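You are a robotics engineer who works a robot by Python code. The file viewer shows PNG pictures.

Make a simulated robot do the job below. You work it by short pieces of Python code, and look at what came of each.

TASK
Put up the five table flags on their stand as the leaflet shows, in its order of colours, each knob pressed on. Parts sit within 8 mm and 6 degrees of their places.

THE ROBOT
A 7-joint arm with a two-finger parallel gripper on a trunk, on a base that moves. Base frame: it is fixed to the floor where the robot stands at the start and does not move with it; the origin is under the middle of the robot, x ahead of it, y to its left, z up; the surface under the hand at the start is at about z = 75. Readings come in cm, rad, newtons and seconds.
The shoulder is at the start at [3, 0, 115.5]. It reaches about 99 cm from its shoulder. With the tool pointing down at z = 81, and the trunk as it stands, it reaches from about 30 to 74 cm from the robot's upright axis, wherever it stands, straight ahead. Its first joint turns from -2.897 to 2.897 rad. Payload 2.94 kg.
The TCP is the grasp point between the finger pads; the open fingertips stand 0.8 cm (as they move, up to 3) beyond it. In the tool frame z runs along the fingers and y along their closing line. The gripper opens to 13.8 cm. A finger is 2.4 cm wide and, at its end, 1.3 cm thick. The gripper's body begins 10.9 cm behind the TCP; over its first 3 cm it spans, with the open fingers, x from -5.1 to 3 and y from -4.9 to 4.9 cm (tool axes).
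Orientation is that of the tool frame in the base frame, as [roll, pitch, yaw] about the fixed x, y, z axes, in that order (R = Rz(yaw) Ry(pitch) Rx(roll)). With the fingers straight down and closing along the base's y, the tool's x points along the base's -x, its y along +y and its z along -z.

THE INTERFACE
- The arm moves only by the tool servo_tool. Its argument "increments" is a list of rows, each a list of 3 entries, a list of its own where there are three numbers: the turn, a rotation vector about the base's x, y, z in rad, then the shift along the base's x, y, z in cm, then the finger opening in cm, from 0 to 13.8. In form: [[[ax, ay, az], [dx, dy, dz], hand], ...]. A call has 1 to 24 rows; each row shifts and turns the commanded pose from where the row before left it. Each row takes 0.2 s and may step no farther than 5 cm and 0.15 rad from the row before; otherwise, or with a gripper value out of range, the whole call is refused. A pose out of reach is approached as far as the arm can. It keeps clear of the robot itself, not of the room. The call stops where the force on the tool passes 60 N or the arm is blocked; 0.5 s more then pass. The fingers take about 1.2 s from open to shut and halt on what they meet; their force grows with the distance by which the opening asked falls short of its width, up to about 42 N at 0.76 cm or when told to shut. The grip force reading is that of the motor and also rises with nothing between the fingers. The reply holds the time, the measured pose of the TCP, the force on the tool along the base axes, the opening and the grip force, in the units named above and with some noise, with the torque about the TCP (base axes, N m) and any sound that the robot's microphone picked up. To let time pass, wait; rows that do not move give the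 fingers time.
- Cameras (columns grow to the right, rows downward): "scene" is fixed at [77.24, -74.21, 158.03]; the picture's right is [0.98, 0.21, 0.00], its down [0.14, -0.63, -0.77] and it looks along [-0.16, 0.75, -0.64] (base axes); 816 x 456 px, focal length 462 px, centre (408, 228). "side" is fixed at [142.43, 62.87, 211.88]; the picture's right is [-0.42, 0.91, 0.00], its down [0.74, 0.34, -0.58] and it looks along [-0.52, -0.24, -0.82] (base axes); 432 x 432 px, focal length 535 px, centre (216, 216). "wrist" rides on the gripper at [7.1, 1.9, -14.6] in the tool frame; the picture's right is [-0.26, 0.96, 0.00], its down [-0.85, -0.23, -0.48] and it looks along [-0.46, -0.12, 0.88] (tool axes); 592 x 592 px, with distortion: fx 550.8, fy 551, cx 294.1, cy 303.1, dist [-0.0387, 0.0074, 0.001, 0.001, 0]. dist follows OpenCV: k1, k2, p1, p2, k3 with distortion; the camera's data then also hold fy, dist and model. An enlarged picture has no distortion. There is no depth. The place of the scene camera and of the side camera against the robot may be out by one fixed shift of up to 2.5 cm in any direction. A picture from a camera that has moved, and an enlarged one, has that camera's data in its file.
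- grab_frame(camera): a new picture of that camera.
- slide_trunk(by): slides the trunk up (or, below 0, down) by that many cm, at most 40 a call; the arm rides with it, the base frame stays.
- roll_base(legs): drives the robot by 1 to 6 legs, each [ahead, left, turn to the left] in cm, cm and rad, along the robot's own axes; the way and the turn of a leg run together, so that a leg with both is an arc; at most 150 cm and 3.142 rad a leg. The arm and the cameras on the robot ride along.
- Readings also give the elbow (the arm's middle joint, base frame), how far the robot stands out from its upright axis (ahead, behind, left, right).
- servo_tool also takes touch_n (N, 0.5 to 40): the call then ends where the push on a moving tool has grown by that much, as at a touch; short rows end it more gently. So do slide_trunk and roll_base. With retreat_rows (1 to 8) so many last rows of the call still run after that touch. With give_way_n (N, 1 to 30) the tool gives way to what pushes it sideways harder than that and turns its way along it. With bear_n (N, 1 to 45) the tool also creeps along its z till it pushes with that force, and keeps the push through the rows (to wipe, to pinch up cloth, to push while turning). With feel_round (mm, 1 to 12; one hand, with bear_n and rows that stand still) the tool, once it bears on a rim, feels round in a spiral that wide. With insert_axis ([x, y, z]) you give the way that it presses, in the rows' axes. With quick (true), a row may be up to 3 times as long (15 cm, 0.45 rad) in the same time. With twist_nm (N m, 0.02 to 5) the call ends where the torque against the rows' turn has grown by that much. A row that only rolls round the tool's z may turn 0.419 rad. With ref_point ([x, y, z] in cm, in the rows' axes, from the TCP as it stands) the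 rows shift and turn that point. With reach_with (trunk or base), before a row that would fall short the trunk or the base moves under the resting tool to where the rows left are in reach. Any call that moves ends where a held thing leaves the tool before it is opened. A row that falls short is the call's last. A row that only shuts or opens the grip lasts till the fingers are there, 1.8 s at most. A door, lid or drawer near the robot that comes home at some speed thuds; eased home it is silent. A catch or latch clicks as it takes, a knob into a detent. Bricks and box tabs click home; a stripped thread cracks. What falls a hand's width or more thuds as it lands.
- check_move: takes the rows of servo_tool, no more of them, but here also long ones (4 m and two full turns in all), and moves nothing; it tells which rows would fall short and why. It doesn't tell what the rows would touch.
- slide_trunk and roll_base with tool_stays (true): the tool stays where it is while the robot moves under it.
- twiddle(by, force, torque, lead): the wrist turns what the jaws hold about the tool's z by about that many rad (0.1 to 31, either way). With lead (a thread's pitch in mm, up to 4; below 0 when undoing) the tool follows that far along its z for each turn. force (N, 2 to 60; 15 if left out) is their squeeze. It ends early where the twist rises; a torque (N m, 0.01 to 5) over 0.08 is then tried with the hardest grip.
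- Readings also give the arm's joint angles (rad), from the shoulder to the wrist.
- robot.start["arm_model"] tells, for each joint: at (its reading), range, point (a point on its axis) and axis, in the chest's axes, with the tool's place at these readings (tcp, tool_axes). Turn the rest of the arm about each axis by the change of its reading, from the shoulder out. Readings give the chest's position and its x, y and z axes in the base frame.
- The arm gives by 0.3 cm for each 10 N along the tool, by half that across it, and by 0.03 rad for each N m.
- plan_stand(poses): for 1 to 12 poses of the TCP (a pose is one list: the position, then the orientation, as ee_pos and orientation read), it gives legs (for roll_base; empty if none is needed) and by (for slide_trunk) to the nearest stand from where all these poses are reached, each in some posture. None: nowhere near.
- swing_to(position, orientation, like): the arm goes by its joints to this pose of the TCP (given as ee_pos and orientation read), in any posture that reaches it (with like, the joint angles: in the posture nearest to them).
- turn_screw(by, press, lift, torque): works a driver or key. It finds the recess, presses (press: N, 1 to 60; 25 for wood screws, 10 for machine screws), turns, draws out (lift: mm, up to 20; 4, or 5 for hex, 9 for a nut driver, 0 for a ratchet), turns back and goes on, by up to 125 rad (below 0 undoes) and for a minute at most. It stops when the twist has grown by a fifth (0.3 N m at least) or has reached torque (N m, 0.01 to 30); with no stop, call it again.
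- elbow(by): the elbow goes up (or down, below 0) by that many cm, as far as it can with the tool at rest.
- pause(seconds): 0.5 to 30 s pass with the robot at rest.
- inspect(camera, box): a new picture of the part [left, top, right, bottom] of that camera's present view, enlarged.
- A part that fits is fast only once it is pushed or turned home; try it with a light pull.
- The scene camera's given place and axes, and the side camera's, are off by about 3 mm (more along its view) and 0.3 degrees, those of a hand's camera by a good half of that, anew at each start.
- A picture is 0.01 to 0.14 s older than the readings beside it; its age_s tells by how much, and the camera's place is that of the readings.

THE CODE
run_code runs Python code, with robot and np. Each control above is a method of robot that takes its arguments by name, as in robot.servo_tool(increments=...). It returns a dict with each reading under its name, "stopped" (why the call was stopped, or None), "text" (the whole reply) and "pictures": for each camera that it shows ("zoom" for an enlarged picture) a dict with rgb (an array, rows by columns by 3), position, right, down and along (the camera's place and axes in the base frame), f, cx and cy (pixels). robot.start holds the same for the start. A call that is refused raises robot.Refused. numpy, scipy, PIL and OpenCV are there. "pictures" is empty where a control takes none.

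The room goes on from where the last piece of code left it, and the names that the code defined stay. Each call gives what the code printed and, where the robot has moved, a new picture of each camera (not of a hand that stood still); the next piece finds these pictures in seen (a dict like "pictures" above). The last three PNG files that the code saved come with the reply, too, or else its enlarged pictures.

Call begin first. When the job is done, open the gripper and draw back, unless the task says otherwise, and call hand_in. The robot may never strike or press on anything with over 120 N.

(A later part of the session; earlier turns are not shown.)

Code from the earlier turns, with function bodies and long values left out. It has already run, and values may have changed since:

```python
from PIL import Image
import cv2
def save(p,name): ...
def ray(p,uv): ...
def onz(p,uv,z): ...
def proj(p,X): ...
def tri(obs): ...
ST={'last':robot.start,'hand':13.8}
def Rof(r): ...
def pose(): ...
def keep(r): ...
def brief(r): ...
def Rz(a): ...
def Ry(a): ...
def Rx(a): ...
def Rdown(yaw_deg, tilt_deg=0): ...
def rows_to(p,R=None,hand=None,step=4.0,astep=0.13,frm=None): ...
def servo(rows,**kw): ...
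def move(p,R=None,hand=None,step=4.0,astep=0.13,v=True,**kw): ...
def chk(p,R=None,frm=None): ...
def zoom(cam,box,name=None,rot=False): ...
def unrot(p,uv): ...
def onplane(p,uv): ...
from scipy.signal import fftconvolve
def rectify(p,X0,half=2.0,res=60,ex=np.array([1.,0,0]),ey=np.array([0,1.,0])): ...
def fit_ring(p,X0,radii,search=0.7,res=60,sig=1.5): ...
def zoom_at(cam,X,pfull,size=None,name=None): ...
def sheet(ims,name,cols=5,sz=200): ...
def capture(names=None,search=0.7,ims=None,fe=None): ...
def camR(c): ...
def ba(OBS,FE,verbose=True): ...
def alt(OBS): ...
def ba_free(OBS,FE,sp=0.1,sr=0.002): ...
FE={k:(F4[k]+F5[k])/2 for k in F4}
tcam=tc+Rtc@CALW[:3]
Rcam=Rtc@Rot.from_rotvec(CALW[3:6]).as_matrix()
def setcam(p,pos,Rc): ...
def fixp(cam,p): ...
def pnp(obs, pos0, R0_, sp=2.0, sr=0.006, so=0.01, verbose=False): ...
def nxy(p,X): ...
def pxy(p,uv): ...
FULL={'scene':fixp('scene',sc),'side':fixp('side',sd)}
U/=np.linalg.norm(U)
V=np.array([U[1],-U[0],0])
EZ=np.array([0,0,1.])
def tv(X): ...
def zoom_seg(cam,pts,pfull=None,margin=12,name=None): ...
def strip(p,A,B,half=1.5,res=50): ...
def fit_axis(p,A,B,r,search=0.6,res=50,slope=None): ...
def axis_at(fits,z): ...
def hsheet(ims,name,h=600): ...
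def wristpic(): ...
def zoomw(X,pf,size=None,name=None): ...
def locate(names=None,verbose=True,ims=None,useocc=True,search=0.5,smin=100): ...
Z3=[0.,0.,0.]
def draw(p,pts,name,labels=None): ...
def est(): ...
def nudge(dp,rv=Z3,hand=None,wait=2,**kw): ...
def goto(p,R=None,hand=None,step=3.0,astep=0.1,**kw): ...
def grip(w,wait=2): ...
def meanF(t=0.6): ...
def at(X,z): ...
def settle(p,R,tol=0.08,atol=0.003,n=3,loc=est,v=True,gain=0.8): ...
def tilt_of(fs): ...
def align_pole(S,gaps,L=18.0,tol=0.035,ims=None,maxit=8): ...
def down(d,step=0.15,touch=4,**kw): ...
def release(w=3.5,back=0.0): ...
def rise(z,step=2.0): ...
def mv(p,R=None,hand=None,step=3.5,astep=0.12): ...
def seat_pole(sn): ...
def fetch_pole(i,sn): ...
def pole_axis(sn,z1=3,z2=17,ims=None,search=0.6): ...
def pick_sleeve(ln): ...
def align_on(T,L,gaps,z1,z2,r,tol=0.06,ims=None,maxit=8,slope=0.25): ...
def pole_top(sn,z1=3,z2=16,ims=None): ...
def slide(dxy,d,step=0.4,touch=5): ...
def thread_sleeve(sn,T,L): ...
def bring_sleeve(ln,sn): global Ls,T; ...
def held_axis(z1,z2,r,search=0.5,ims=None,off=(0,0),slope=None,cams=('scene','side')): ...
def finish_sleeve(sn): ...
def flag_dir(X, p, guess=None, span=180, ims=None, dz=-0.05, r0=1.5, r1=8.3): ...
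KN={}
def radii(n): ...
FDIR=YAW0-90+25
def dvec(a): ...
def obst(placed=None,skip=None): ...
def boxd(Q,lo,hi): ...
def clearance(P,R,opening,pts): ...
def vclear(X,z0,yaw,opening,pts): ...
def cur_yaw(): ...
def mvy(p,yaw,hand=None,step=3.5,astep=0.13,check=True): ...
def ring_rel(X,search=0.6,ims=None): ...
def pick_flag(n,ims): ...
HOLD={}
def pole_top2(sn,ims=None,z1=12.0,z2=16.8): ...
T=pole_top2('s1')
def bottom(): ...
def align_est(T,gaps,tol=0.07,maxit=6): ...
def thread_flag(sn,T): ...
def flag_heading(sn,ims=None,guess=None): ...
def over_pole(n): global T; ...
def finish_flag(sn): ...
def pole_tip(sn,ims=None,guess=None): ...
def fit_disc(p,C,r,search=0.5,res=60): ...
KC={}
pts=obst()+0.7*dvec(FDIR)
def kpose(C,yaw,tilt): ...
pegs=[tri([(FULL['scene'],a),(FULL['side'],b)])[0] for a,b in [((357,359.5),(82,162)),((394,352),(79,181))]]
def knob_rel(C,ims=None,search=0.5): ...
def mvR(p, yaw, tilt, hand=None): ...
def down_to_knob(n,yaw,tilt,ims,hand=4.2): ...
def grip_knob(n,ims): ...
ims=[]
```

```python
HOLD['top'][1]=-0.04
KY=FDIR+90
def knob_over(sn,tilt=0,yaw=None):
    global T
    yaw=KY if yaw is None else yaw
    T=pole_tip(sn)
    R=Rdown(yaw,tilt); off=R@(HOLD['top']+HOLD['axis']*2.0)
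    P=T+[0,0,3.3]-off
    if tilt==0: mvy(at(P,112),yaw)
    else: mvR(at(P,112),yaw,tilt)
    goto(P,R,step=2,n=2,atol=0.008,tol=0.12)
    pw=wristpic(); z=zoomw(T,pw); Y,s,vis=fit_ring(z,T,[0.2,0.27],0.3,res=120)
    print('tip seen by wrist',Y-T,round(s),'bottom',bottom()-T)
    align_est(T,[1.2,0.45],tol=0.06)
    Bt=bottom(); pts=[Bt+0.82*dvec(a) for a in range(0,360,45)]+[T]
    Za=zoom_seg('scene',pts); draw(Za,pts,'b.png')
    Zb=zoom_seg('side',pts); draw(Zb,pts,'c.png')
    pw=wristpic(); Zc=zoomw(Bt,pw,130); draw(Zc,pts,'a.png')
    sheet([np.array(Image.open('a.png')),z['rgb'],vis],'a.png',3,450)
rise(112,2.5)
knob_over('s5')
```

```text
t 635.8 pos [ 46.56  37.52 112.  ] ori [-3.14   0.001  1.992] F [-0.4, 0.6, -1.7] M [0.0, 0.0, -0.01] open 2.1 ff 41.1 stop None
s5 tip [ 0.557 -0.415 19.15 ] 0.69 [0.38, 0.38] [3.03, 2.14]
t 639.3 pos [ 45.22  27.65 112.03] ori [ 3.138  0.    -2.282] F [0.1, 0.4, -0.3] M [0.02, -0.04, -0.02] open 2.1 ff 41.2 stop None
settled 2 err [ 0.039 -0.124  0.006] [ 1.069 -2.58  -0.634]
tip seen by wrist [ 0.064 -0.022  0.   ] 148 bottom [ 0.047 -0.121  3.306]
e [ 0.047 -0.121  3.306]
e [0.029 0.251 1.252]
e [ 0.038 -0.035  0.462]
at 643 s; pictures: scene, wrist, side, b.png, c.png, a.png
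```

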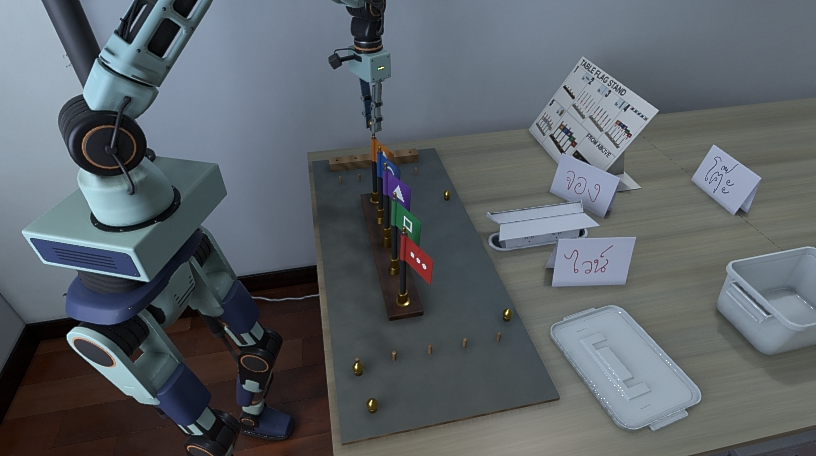

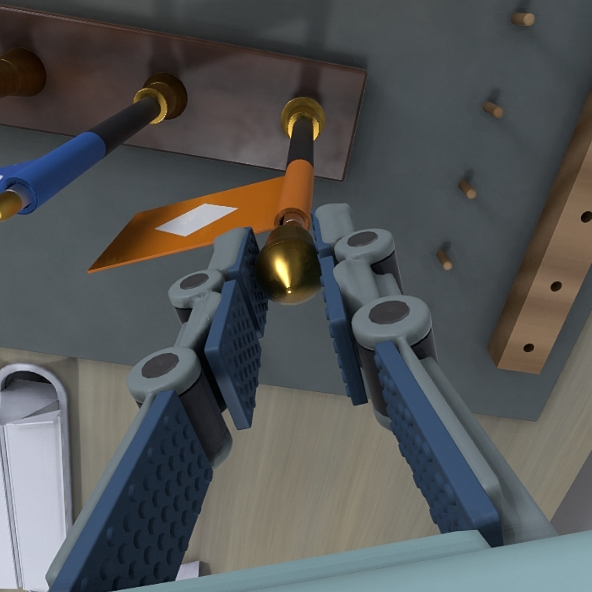

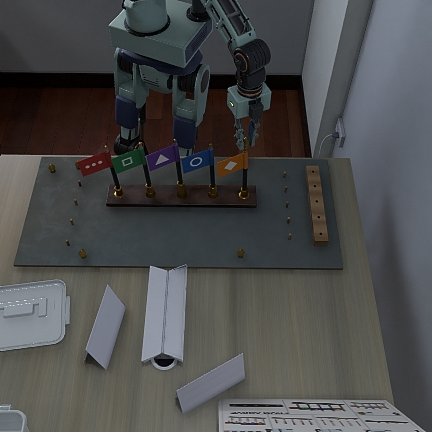

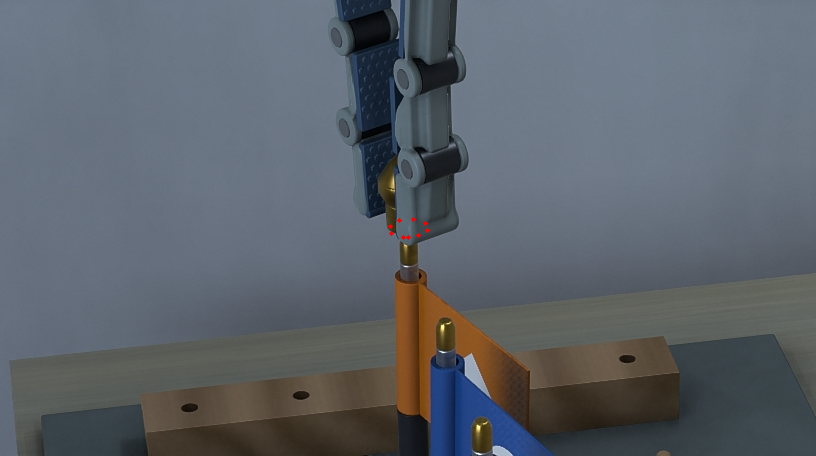

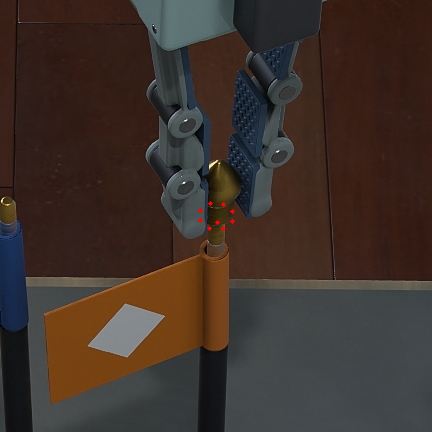

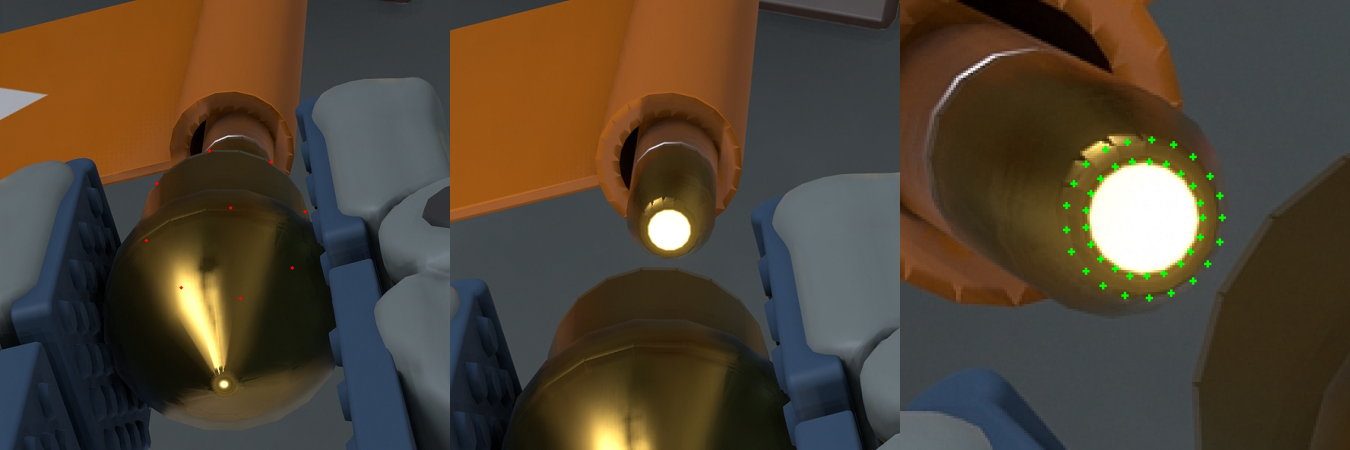

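```python
r=down(1.1,0.1,2.5); e=bottom()-T; print('e',e)
if not r['stopped']:
    r=slide((FE['s5']-bottom())[:2]*0.85,0.1,0.025,2.5); print('e',bottom()-T, bottom()-FE['s5'])
    if not r['stopped']:
        r=down(1.0,0.1,2.5); print('e',bottom()-T, bottom()-FE['s5'])
print(r['text'])
Bt=bottom(); zoom_seg('side',[Bt],name='c.png'); zoomw(Bt,wristpic(),130,'a.png');
```

```text
t 645.7 pos [ 45.28  27.69 102.78] ori [-3.141  0.003 -2.283] F [-1.2, -0.2, -0.6] M [0.0, 0.01, 0.02] open 2.1 ff 41.6 stop None
e [-0.061 -0.03  -0.702]
t 646.9 pos [ 44.83  28.   102.72] ori [-3.141  0.003 -2.283] F [-0.3, 0.3, -0.7] M [0.0, 0.01, 0.03] open 2.1 ff 41.0 stop None
e [-0.539  0.321 -0.749] [ 0.018 -0.094 18.401]
STOPPED: stopped in row 10: the force on the tool changed by as much as was asked; the commanded pose now lies on the row's line, as far along as the tool got
t 649.3 pos [ 44.78  28.1  101.99] ori [ 3.137  0.002 -2.281] F [-0.6, 1.0, 1.4] M [0.07, 0.07, 0.0] open 2.1 ff 41.3 stop stopped in row 10: the force on the tool changed by as much as was asked; the commanded pose now lies on the row's line, as far along as the tool got
e [-0.505  0.319 -1.437] [ 0.052 -0.095 17.713]
t: 649.3
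ee_pos: [44.78, 28.1, 101.99]
orientation: [3.137, 0.002, -2.281]
force: [-0.6, 1.0, 1.4]
moment: [0.07, 0.07, 0.0]
opening: 2.1
finger_force: 41.3
joint angles: [-0.883, 0.721, 0.187, 1.463, -0.145, 0.969, 0.246]
elbow: [30.6, 0.69, 146.24]
joints allow a turn about the tool's z of: [3.491, -3.84]
trunk travel left (down, up): [-43.4, 2.0]
robot x, y, heading: [11.43, -20.11, -0.001]
stands out: [38.9, 28.3, 53.5, 28.3]
chest position: [11.52, -20.04, 121.45]
chest axes: [[1.0, -0.0014, 0.0001], [0.0014, 1.0, 0.0], [-0.0001, 0.0, 1.0]]
heard: snap
stopped in row 10: the force on the tool changed by as much as was asked; the commanded pose now lies on the row's line, as far along as the tool got
at 649 s; pictures: scene, wrist, side, c.png, a.png
```

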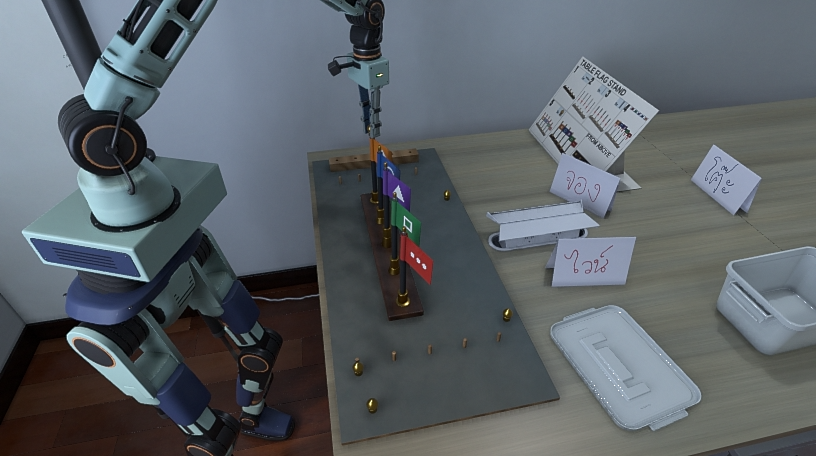

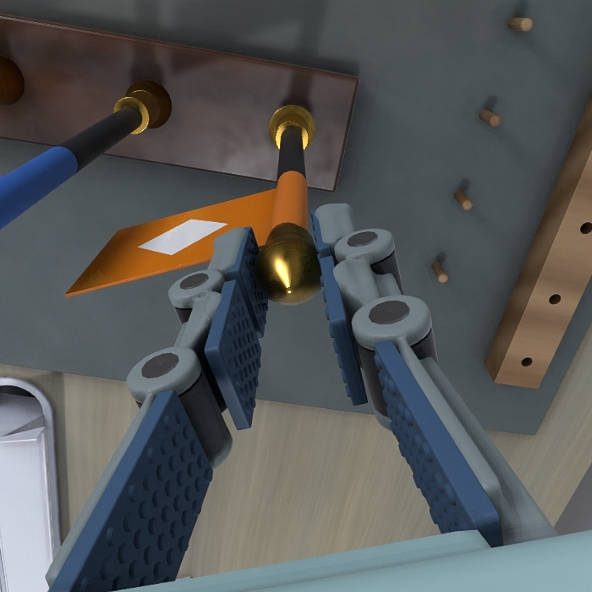

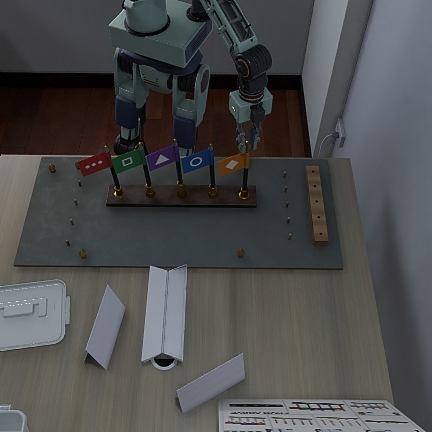

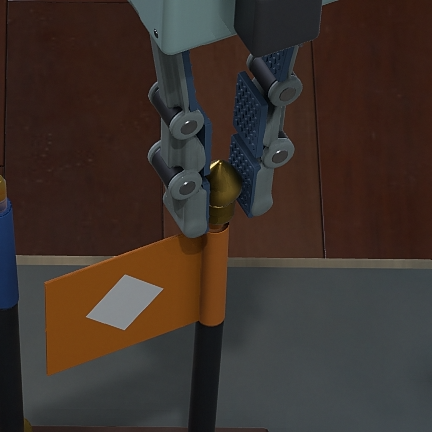

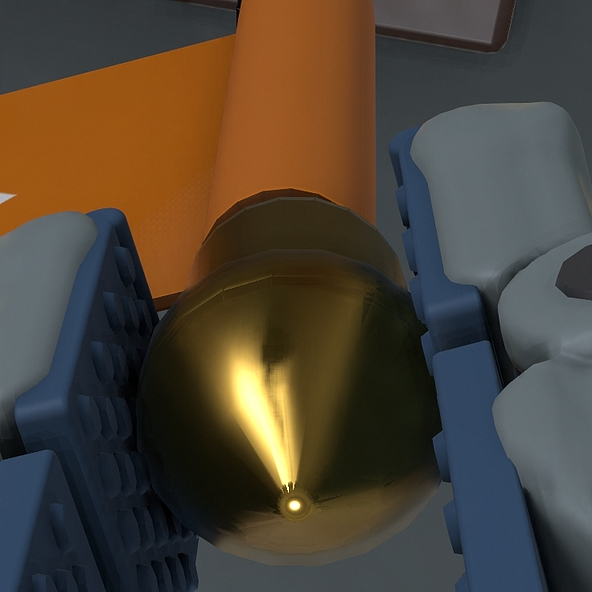

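```python
def heard(r): return [l for l in r['text'].split('\n') if 'heard' in l]
def press(F=10,n=6):
    tot=0
    for i in range(n):
        r=nudge([0,0,-0.12],wait=3); tot+=0.12; print('press',r['ee_pos'],r['force'],heard(r))
        if r['force'][2]>F or r['stopped']: break
    return tot
tot=press()
print(bottom()-FE['s5'])
release(3.6,back=tot*0.8); rise(112)
keep(robot.pause(seconds=1))
pts=[FE['s5']+[0,0,19.1],FE['s4']+[0,0,19.1]]
Za=zoom_seg('scene',pts,name='b.png'); Zb=zoom_seg('side',pts,name='c.png')
```

```text
press [44.72, 28.0, 102.05] [-0.5, 1.3, 3.3] []
press [44.7, 28.01, 102.05] [-0.8, 1.0, 3.4] []
press [44.84, 28.04, 102.07] [0.3, 0.6, 8.7] []
press [44.83, 28.06, 102.07] [-1.7, 0.8, 10.1] []
[ 0.095 -0.106 17.749]
t 655.2 pos [ 44.8   28.   102.09] ori [ 3.137  0.003 -2.281] F [-0.3, 0.2, -0.6] M [-0.04, 0.01, -0.03] open 3.56 ff 0.1 stop None
t 656.7 pos [ 44.84  28.   111.88] ori [-3.14   0.002 -2.285] F [-0.9, 0.3, -0.2] M [-0.02, 0.01, 0.0] open 3.56 ff 0.4 stop None
at 658 s; pictures: scene, wrist, side, b.png, c.png
```

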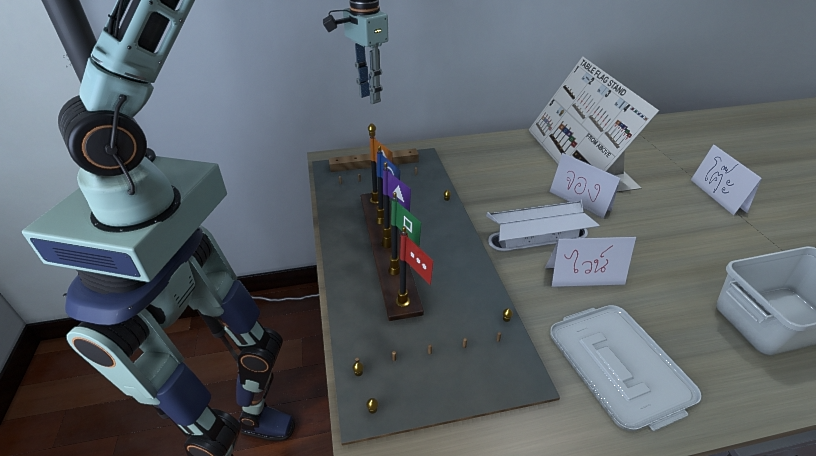

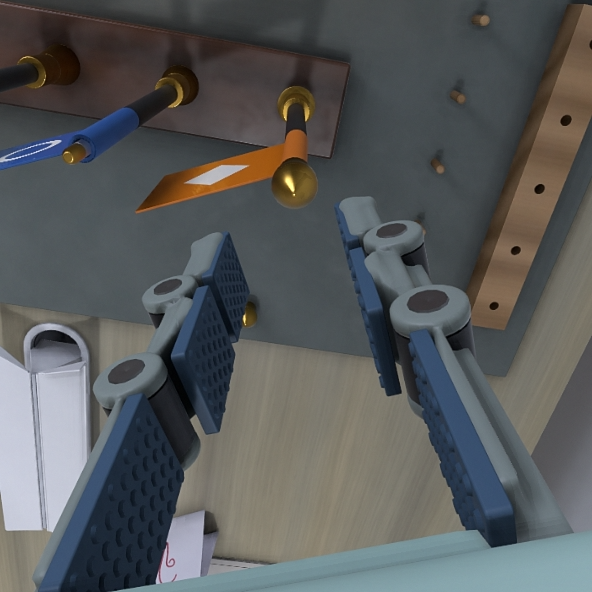

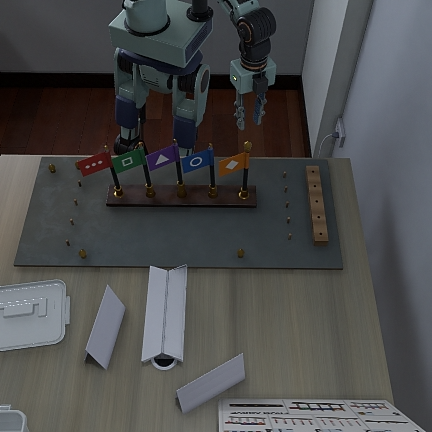

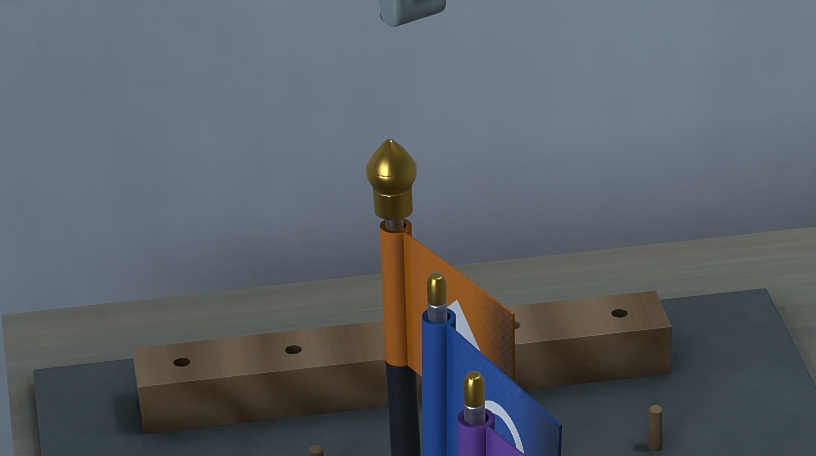

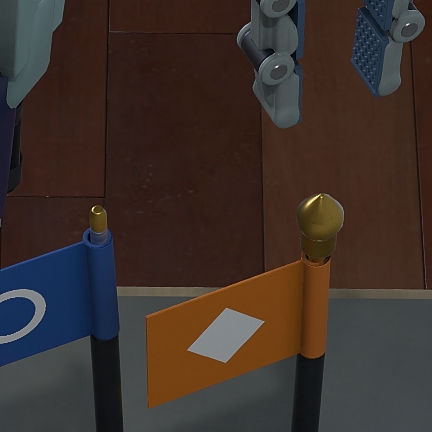

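```python
def knob_pos(sn,ims=None):
    C=FE[sn]+[0,0,19.75]+0.35*dvec(FDIR); obs=[]
    for c in('scene','side'):
        z=zoom_seg(c,[C]); X,s,vis=fit_disc(z,C,1.08,0.8); obs.append((z,proj(z,X)))
        if ims is not None: ims.append(vis)
    X,e=tri(obs); print(sn,'knob',X-FE[sn],np.round(e,3)); return X
ims=[]; K5=knob_pos('s5',ims); sheet(ims,'a.png',2,240)
c1,e=tri([(Za,(514,313)),(Zb,(147,317))]); tt,e2=tri([(Za,(395.5,226)),(Zb,(316.5,258))]); d=c1-tt
print(c1-FE['s5'],tt-FE['s5'],e,e2,'heading',np.degrees(np.arctan2(d[1],d[0])))
for y,t in [(0,20),(10,20),(0,25),(90,20),(-15,25)]:
    P,R=kpose(KC['k2'],y,t); print(y,t,min(clearance(P+[0,0,dz],R,4.2,obst()+0.7*dvec(FDIR)) for dz in np.arange(0,33,1.)),chk(P,R)[:150],'|',chk(at(P,112),R)[:150])
```

```text
s5 knob [ 0.078 -0.011 19.911] [0.002 0.002]
[ 6.842 -5.785 17.045] [ 0.165 -0.011 17.181] [0.009381001364515796, 0.009381001364488628] [0.037341761706216725, 0.03734176170619949] heading -40.85096552467083
0 20 (7.1, 'wr') every row is in reach | every row is in reach
10 20 (5.9, 'cam') every row is in reach | every row is in reach
0 25 (5.1, 'wr') every row is in reach | every row is in reach
90 20 (7.0, 'cam') every row is in reach | every row is in reach
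-15 25 (8.1, 'wr') would fall short: row 5 (row 5: the arm is stretched; short by 1.6 cm and 0.052 rad; the last pose is in reach with the trunk moved by -5.0 cm; with r | would fall short: row 4 (row 4: the arm is stretched; short by 0.7 cm and 0.035 rad; no clear posture reaches the last pose from here; it does with th
at 658 s; pictures: scene, wrist, side, a.png
```

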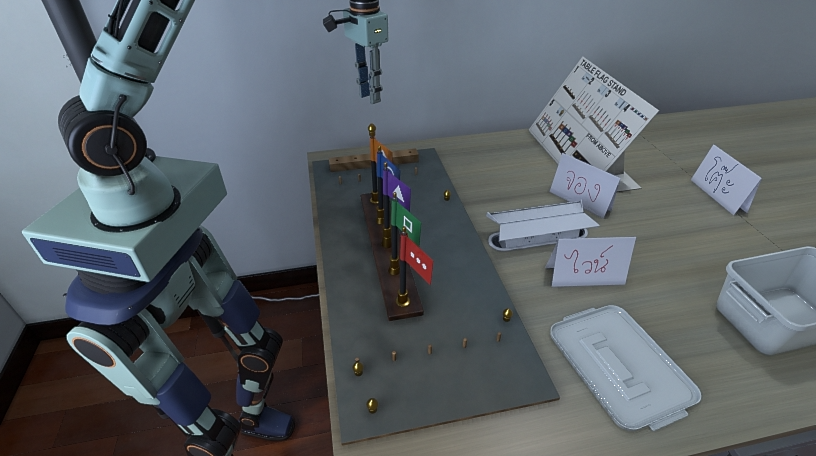

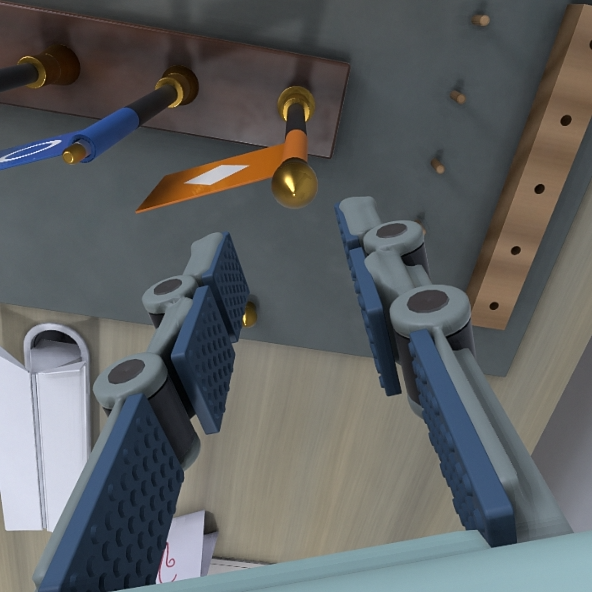

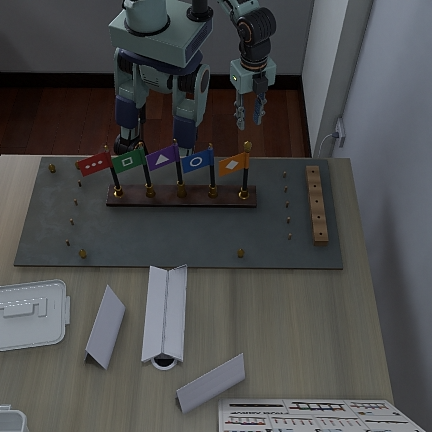

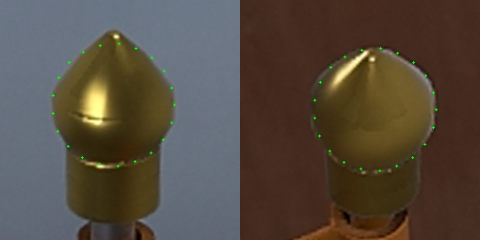

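```python
def roll(du,dv=0):
    d=du*U+dv*V
    r=keep(robot.roll_base(legs=[[float(d[0]),float(d[1]),0.0]])); print(r['stopped'],r['robot x, y, heading'],tv(np.array(r['chest position'])),heard(r))
    keep(robot.pause(seconds=0.6)); brief(ST['last'])
mvy(at(FE['s3']-2*V,114),0,hand=4.2)
roll(25)
P,R=kpose(KC['k2'],0,10)
print(min(clearance(P+[0,0,dz],R,4.2,obst()+0.7*dvec(FDIR)) for dz in np.arange(0,33,1.)))
mvR(at(P,112),0,10)
ims=[]; down_to_knob('k2',0,10,ims); sheet(ims,'a.png',4,240)
print(tv(np.array(ST['last']['elbow'])))
```

```text
t 659.8 pos [ 51.04   9.31 114.06] ori [ 3.141  0.    -3.137] F [-0.1, 0.4, 0.3] M [-0.01, 0.02, 0.03] open 4.16 ff 0.0 stop None
None [1.07, 2.56, 0.001] [-50.461  14.073 121.39 ] []
t 662.9 pos [ 40.64  31.72 113.97] ori [ 3.141  0.    -3.137] F [-1.3, -0.1, 0.5] M [-0.01, 0.01, -0.02] open 4.16 ff 0.0 stop None
(9.5, 'cam')
t 665.8 pos [ 64.41  35.91 112.06] ori [-3.139  0.174  3.138] F [0.2, -0.3, -1.2] M [-0.02, 0.0, -0.02] open 4.16 ff 0.0 stop None
every row is in reach
settled 2 err [ 0.049 -0.002  0.05 ] [ 4.216  3.985 -4.43 ]
settled 1 err [0.184 0.004 0.079] [-3.867 -2.061  3.023]
knob seen [-0.028 -0.13   0.   ] 43
settled 1 err [-0.001  0.032 -0.137] [ 3.163  0.311 -7.73 ]
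t 675.8 pos [64.58 35.55 79.09] ori [3.139 0.174 3.135] F [-1.3, 0.2, -0.1] M [0.04, 0.03, 0.0] open 4.16 ff 0.0 stop None
knob in tool [ 0.253 -0.019  1.104] 40
knob in tool [ 0.044 -0.02   1.228] 41
[-12.306  17.726 125.89 ]
at 677 s; pictures: scene, wrist, side, a.png
```

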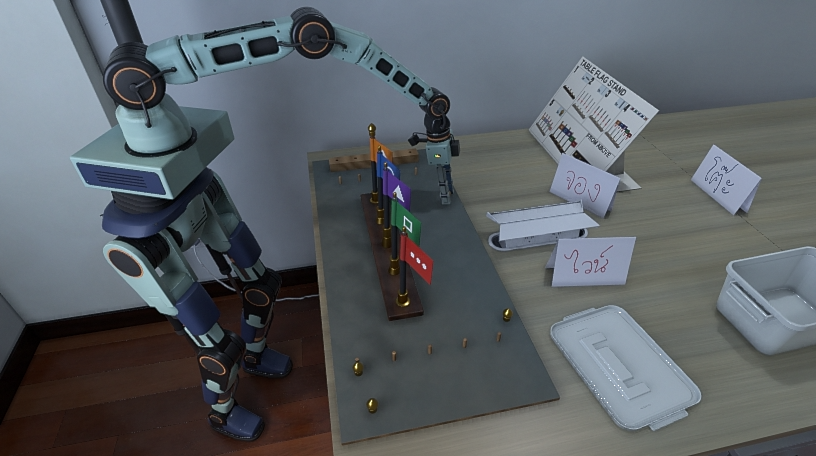

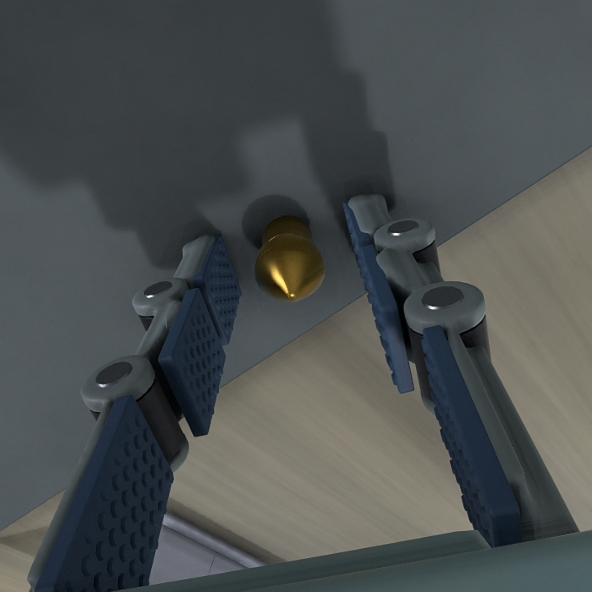

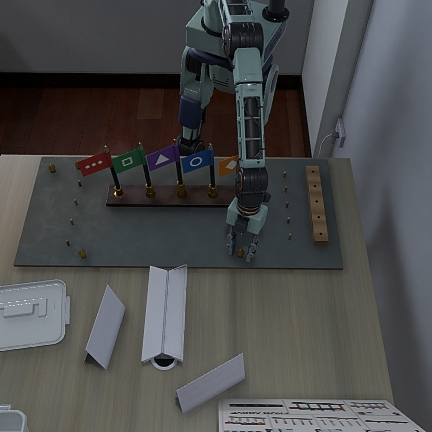

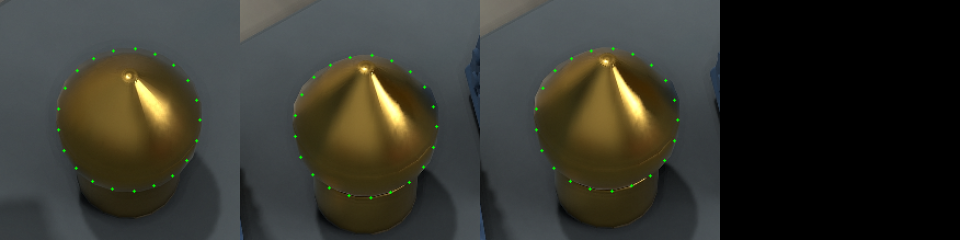

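```python
def rim_fix(ims):
    pw=wristpic(); R=camR(pw)@Rcam.T; P=pw['position']-R@tcam
    B=P+R@(HOLD['top']+HOLD['axis']*2.0); z=zoomw(B,pw,130)
    # near arc of the neck's lower rim
    res=120; im,n=rectify(z,B,1.3,res)
    f=cv2.GaussianBlur(np.sqrt(im.astype(np.float32)+4),(0,0),1.5)
    gx=np.stack([cv2.Sobel(f[...,c],cv2.CV_32F,1,0) for c in range(3)],-1);gy=np.stack([cv2.Sobel(f[...,c],cv2.CV_32F,0,1) for c in range(3)],-1)
    d=z['position']-B; a0=np.arctan2(d[1],d[0]); an=a0+np.radians(np.arange(-65,66,2)); best=(-1,0,0)
    for dx in np.arange(-0.2,0.201,0.01):
        for dy in np.arange(-0.2,0.201,0.01):
            x=np.round(n+(dx+0.82*np.cos(an))*res).astype(int);y=np.round(n+(dy+0.82*np.sin(an))*res).astype(int)
            s=np.sqrt(np.linalg.norm(gx[y,x]*np.cos(an)[:,None]+gy[y,x]*np.sin(an)[:,None],axis=1)).mean()
            if s>best[0]: best=(s,dx,dy)
    s,dx,dy=best; vis=im.copy()
    for a in an[::5]: cv2.circle(vis,(int(n+(dx+0.82*np.cos(a))*res),int(n+(dy+0.82*np.sin(a))*res)),1,(0,255,0),-1)
    ims.append(vis); q=R.T@np.array([dx,dy,0]); print('rim offset in tool',q,round(float(s),2)); return q
ims=[]; grip_knob('k2',ims); q=rim_fix(ims); print(HOLD); sheet(ims,'a.png',2,320)
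```

```text
t 677.2 pos [64.36 35.68 79.18] ori [3.139 0.174 3.135] F [-0.4, -0.3, -0.5] M [0.01, 0.02, -0.01] open 2.75 ff 0.0 stop None
t 678.3 pos [64.35 35.63 79.16] ori [3.139 0.174 3.135] F [0.2, -0.2, 0.5] M [-0.01, -0.04, 0.02] open 2.12 ff 41.1 stop None
knob in tool [ 0.071 -0.051  1.187] 38
t 680.4 pos [64.21 35.58 82.46] ori [3.139 0.174 3.135] F [0.5, 0.5, 0.7] M [0.01, 0.01, 0.0] open 2.12 ff 41.0 stop None
rim offset in tool [-0.069  0.03   0.012] 2.49
{'top': array([ 0.071, -0.051,  1.187]), 'L': np.float64(6.87882811643442), 'axis': array([ 0.173, -0.003,  0.985]), 'name': 'k2', 'len': 2.0}
at 680 s; pictures: scene, wrist, side, b.png, c.png, a.png
```

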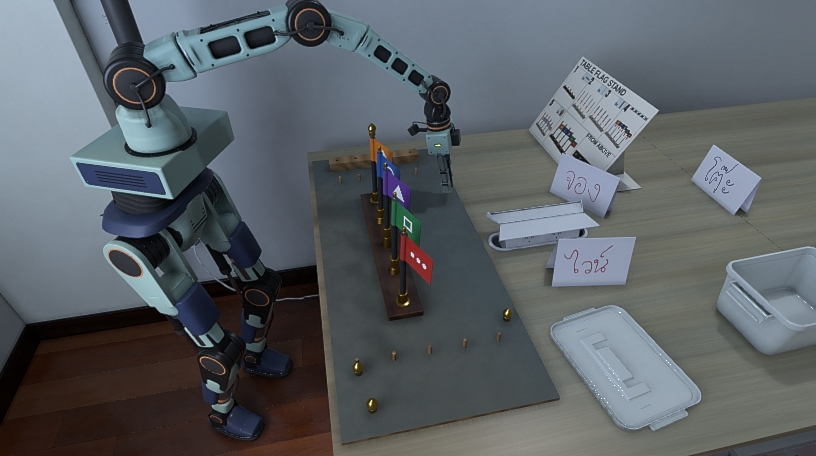

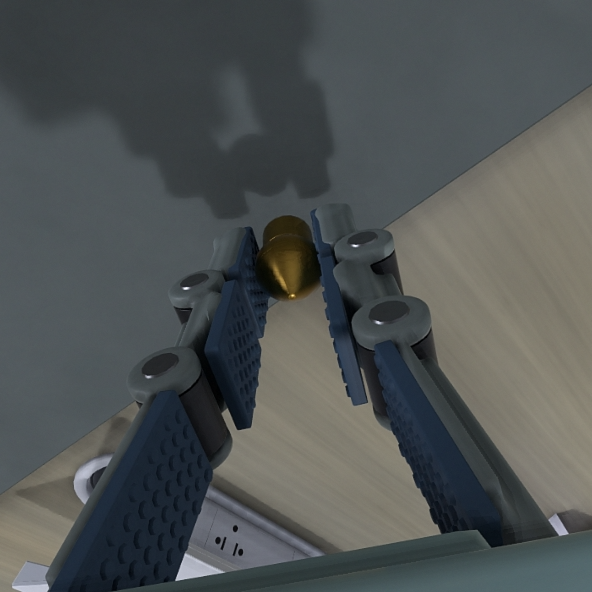

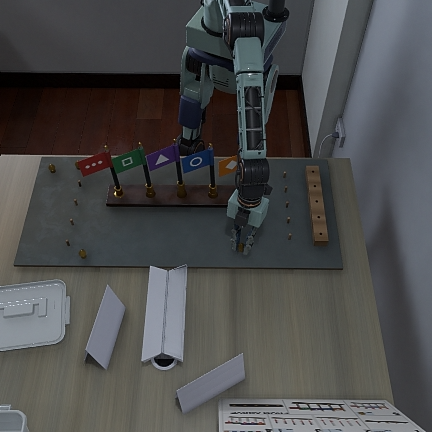

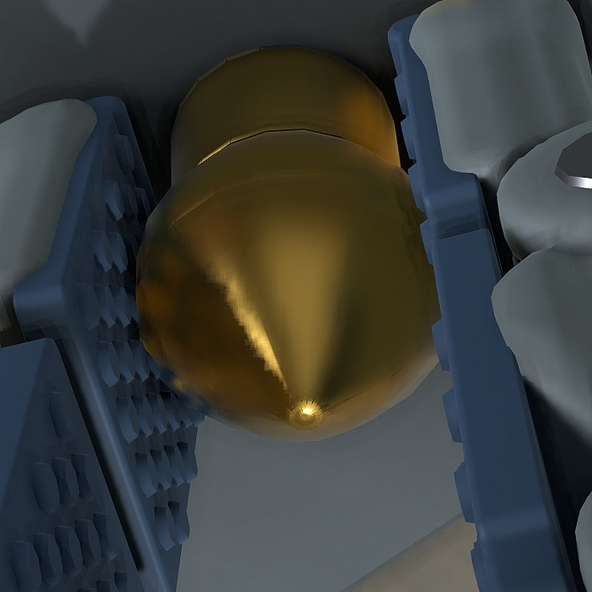

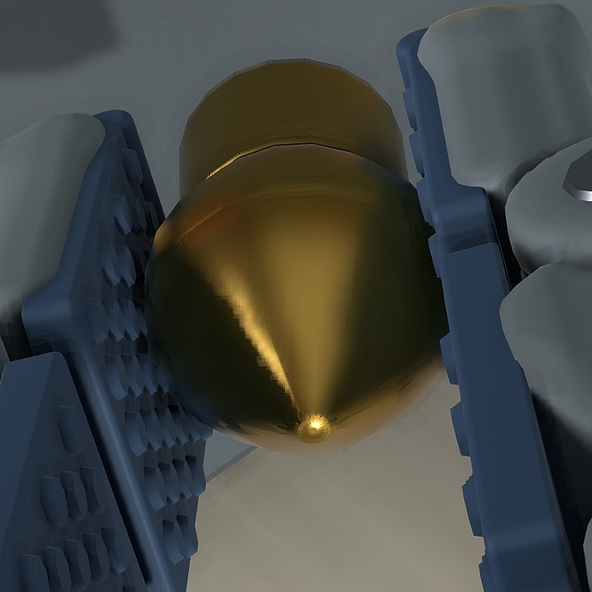

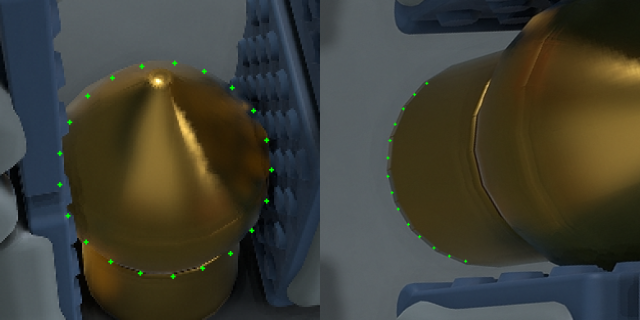

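```python
HOLD['top']=HOLD['top']+q
rise(112,2.5)
knob_over('s4',10)
```

```text
t 683.3 pos [ 64.38  35.64 111.96] ori [3.139 0.174 3.135] F [0.5, 0.5, 0.5] M [0.02, -0.02, 0.01] open 2.12 ff 41.0 stop None
s4 tip [ 0.566 -0.407 19.15 ] 0.7 [0.38, 0.37] [3.0, 2.52]
t 685.7 pos [ 49.38  18.59 111.87] ori [ 3.141  0.172 -2.277] F [-0.7, 0.2, -1.2] M [0.01, 0.0, 0.06] open 2.12 ff 41.2 stop None
settled 2 err [-0.004  0.137 -0.092] [-0.657  2.531  2.945]
tip seen by wrist [0.06  0.063 0.   ] 146 bottom [-0.012  0.136  3.208]
e [-0.012  0.136  3.208]
e [-0.151 -0.129  1.245]
e [ 0.014 -0.026  0.406]
at 690 s; pictures: scene, wrist, side, b.png, c.png, a.png
```

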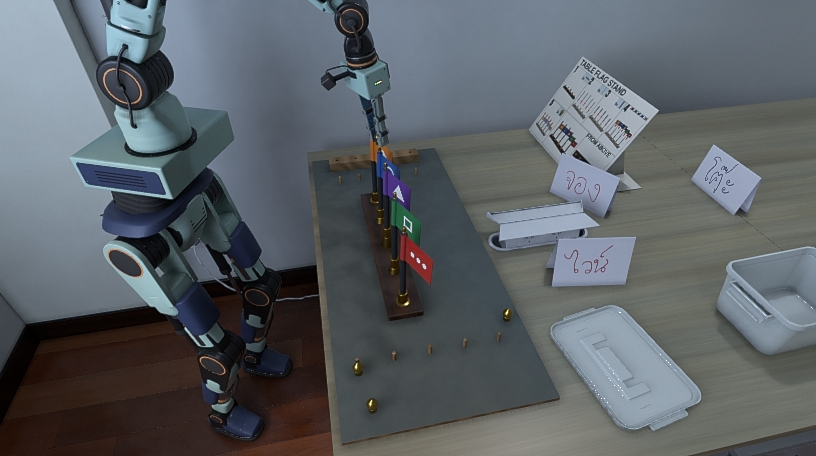

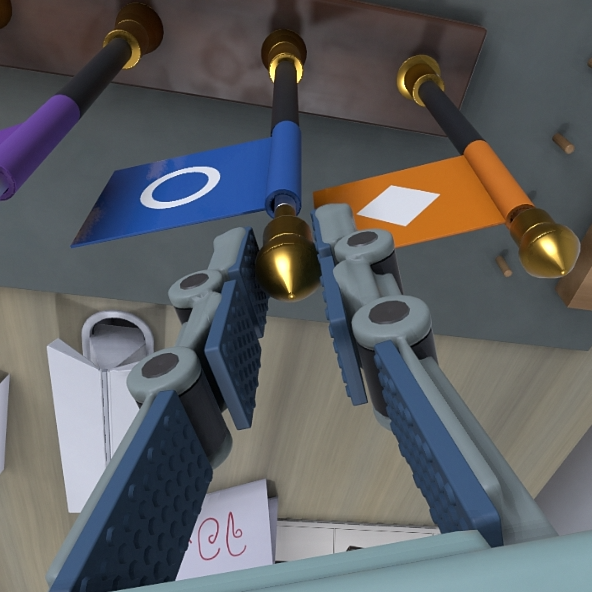

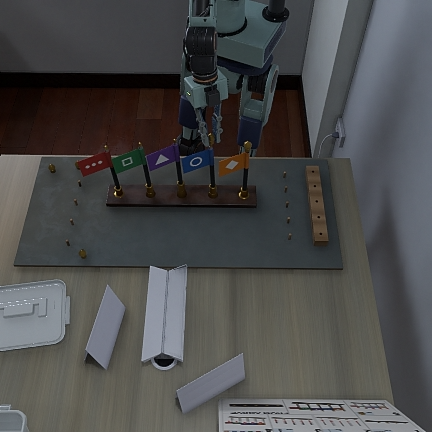

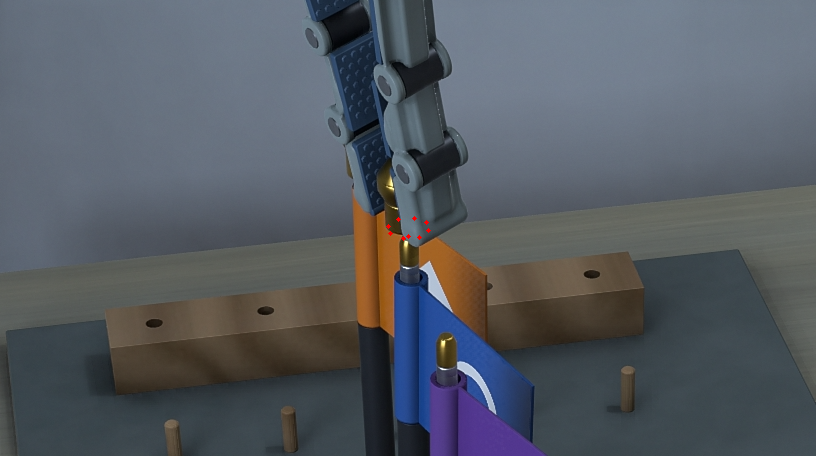

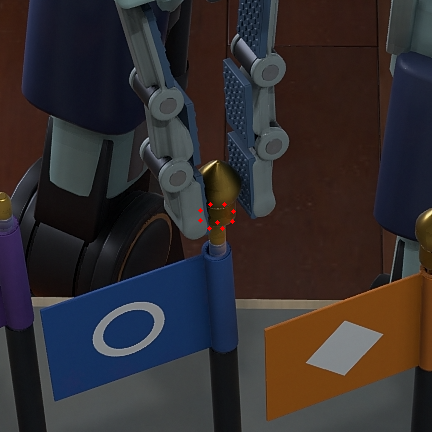

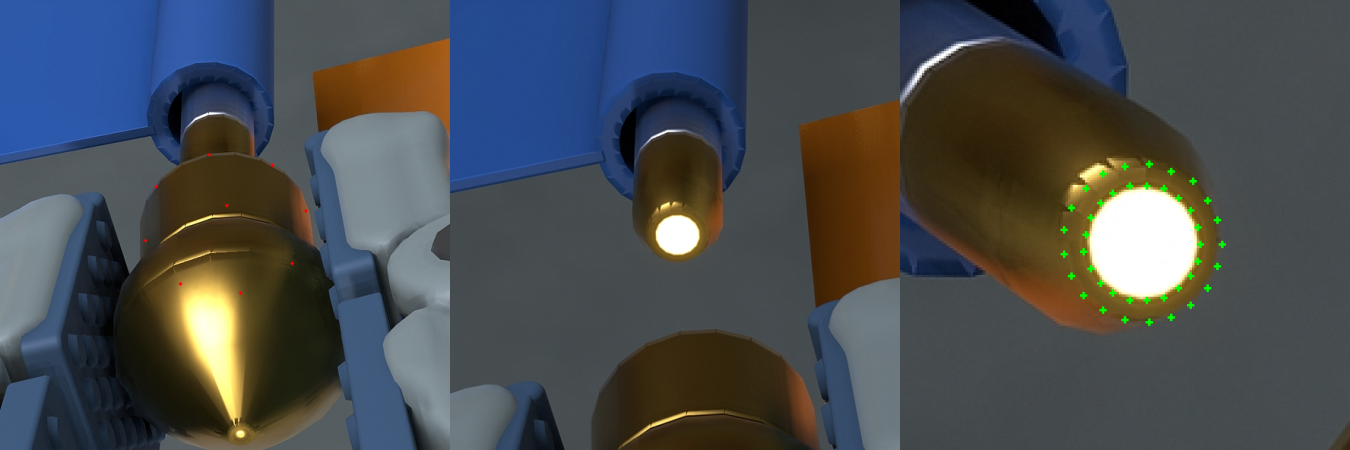

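```python
def seat_knob(sn):
    S_=FE[sn]
    r=down(1.1,0.1,2.5); print('e',bottom()-T,heard(r))
    if r['stopped']: raise RuntimeError('early touch')
    r=slide((S_-bottom())[:2]*0.9,0.1,0.025,2.5); print('e',bottom()-S_,heard(r))
    if r['stopped']: raise RuntimeError('touch 2')
    r=down(1.2,0.1,2.5); print('e',bottom()-S_,heard(r))
    tot=press(); e=bottom()-S_; print('home',e)
    if abs(e[2]-17.73)>0.25: raise RuntimeError('not home')
    release(3.6,back=tot*0.8); rise(113)
    keep(robot.pause(seconds=1))
    pts=[S_+[0,0,19.1]]
    zoom_seg('scene',pts,name='b.png'); zoom_seg('side',pts,name='c.png')
seat_knob('s4')
ims=[]; knob_pos('s4',ims); knob_pos('s5',ims); sheet(ims,'a.png',4,240)
```

```text
t 692.3 pos [ 49.22  18.77 104.36] ori [ 3.14   0.172 -2.28 ] F [0.4, -0.1, -0.9] M [-0.01, 0.01, 0.02] open 2.12 ff 41.2 stop None
e [-0.001  0.1   -0.516] []
t 693.4 pos [ 48.76  19.03 104.17] ori [-3.142  0.174 -2.28 ] F [-0.2, -0.9, -0.7] M [-0.01, 0.0, 0.03] open 2.12 ff 41.7 stop None
e [ 0.133 -0.044 18.481] []
STOPPED: stopped in row 7: the force on the tool changed by as much as was asked; the commanded pose now lies on the row's line, as far along as the tool got
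t 695.4 pos [ 48.71  18.97 103.59] ori [ 3.138  0.172 -2.28 ] F [0.2, 0.1, 0.1] M [0.02, 0.03, 0.01] open 2.12 ff 41.3 stop stopped in row 7: the force on the tool changed by as much as was asked; the commanded pose now lies on the row's line, as far along as the tool got
e [ 0.062 -0.024 17.897] ['heard: snap']
press [48.71, 18.97, 103.58] [-0.7, -0.3, 2.2] []
press [48.71, 18.98, 103.58] [0.2, 1.2, 4.5] []
press [48.72, 18.99, 103.58] [-0.1, -0.8, 9.3] []
press [48.72, 18.99, 103.58] [-1.2, -0.7, 7.9] []
press [48.75, 19.0, 103.57] [-0.1, 0.9, 13.3] []
home [ 0.041 -0.036 17.885]
t 701.7 pos [ 48.67  19.17 103.52] ori [ 3.14   0.174 -2.28 ] F [1.1, 0.7, 0.0] M [0.0, 0.0, 0.0] open 3.6 ff 0.1 stop None
t 703.2 pos [ 48.66  19.08 112.82] ori [ 3.14   0.172 -2.28 ] F [0.7, -0.5, -0.7] M [-0.01, 0.0, -0.01] open 3.6 ff 0.2 stop None
s4 knob [ 0.012  0.008 19.918] [0.01 0.01]
s5 knob [ 0.146 -0.078 19.923] [0.004 0.004]
at 704 s; pictures: scene, wrist, side, b.png, c.png, a.png
```

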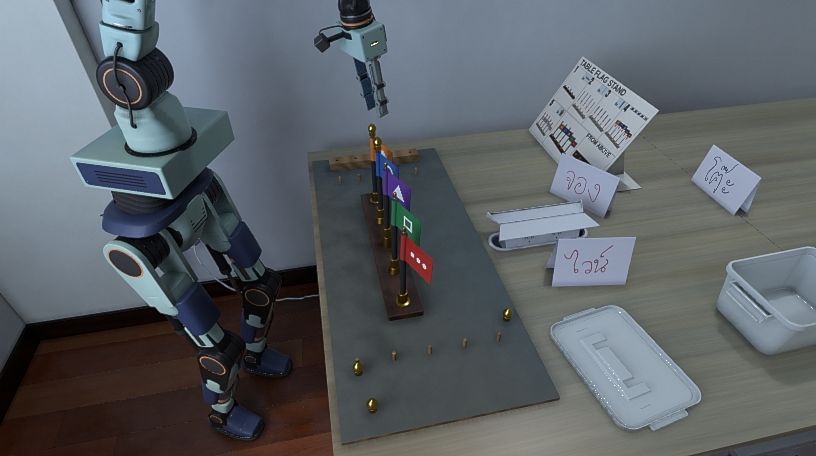

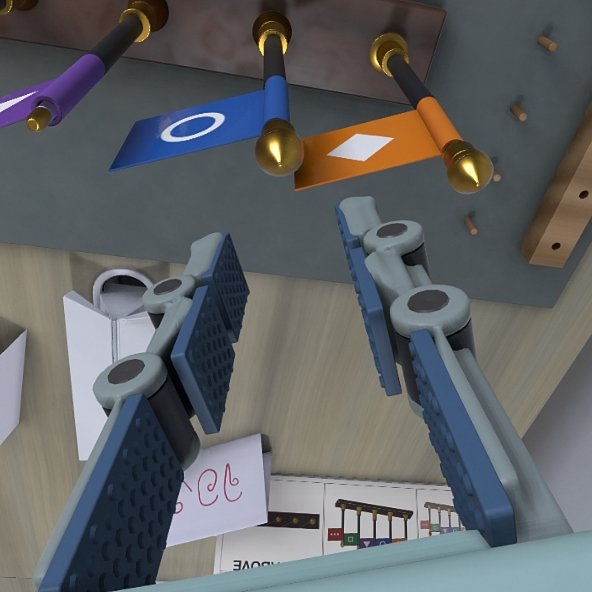

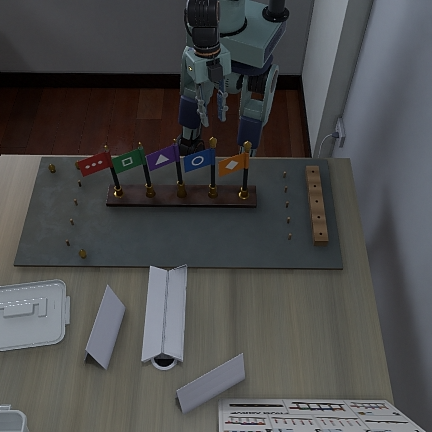

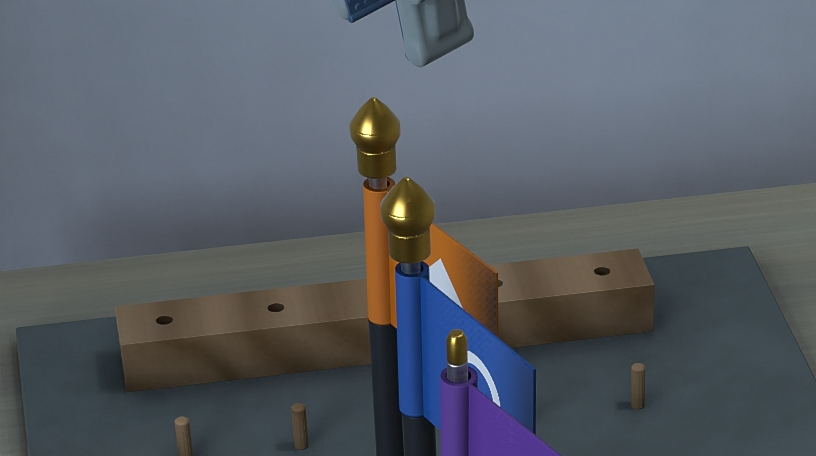

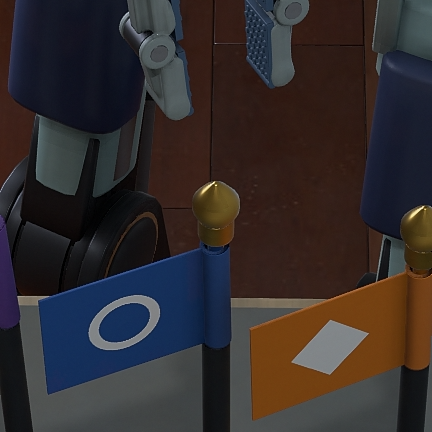

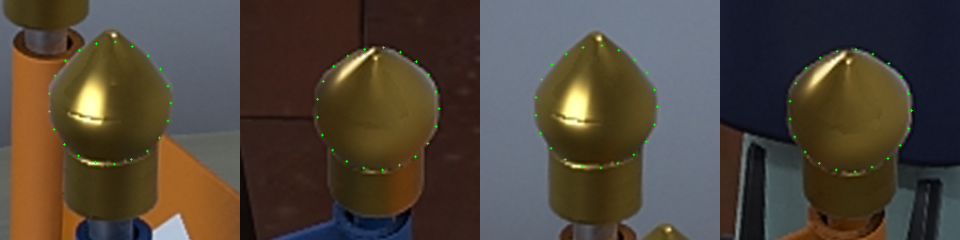

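```python
mvR(at(FE['s4']+2*V,115),-15,12,hand=4.2)
roll(-25)
P,R=kpose(KC['k3'],-15,12)
print(min(clearance(P+[0,0,dz],R,4.2,obst()+0.7*dvec(FDIR)) for dz in np.arange(0,33,1.)))
mvR(at(P,112),-15,12)
ims=[]; down_to_knob('k3',-15,12,ims); sheet(ims,'a.png',4,240)
print(tv(np.array(ST['last']['elbow'])))
```

```text
t 706.9 pos [ 50.7   20.21 115.2 ] ori [3.14  0.208 2.878] F [-0.4, 1.0, 0.6] M [-0.03, 0.01, 0.0] open 4.15 ff 0.2 stop None
None [11.01, -20.26, 0.001] [-50.567 -10.933 121.24 ] []
t 710.0 pos [ 60.9   -2.57 115.18] ori [3.14  0.208 2.88 ] F [-1.1, 0.0, -0.4] M [0.01, 0.03, 0.01] open 4.2 ff 0.1 stop None
(6.8, 'cam')
t 712.0 pos [ 84.    -6.33 111.91] ori [3.14  0.204 2.882] F [-0.9, 0.7, 1.4] M [0.01, -0.03, 0.0] open 4.14 ff 0.0 stop None
every row is in reach
settled 0 err [-0.048  0.116  0.003] [ 3.311 -6.097  0.358]
settled 1 err [0.012 0.06  0.019] [-4.75   0.159  0.298]
knob seen [-0.008 -0.015  0.   ] 41
settled 1 err [ 0.052  0.122 -0.091] [ 3.463  1.322 -1.432]
t 720.5 pos [84.12 -6.23 79.17] ori [3.137 0.207 2.879] F [0.1, 0.2, 1.2] M [-0.01, -0.02, -0.01] open 4.2 ff 0.2 stop None
knob in tool [ 0.109 -0.026  1.241] 43
[-12.618 -18.735 123.63 ]
at 721 s; pictures: scene, wrist, side, a.png
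```

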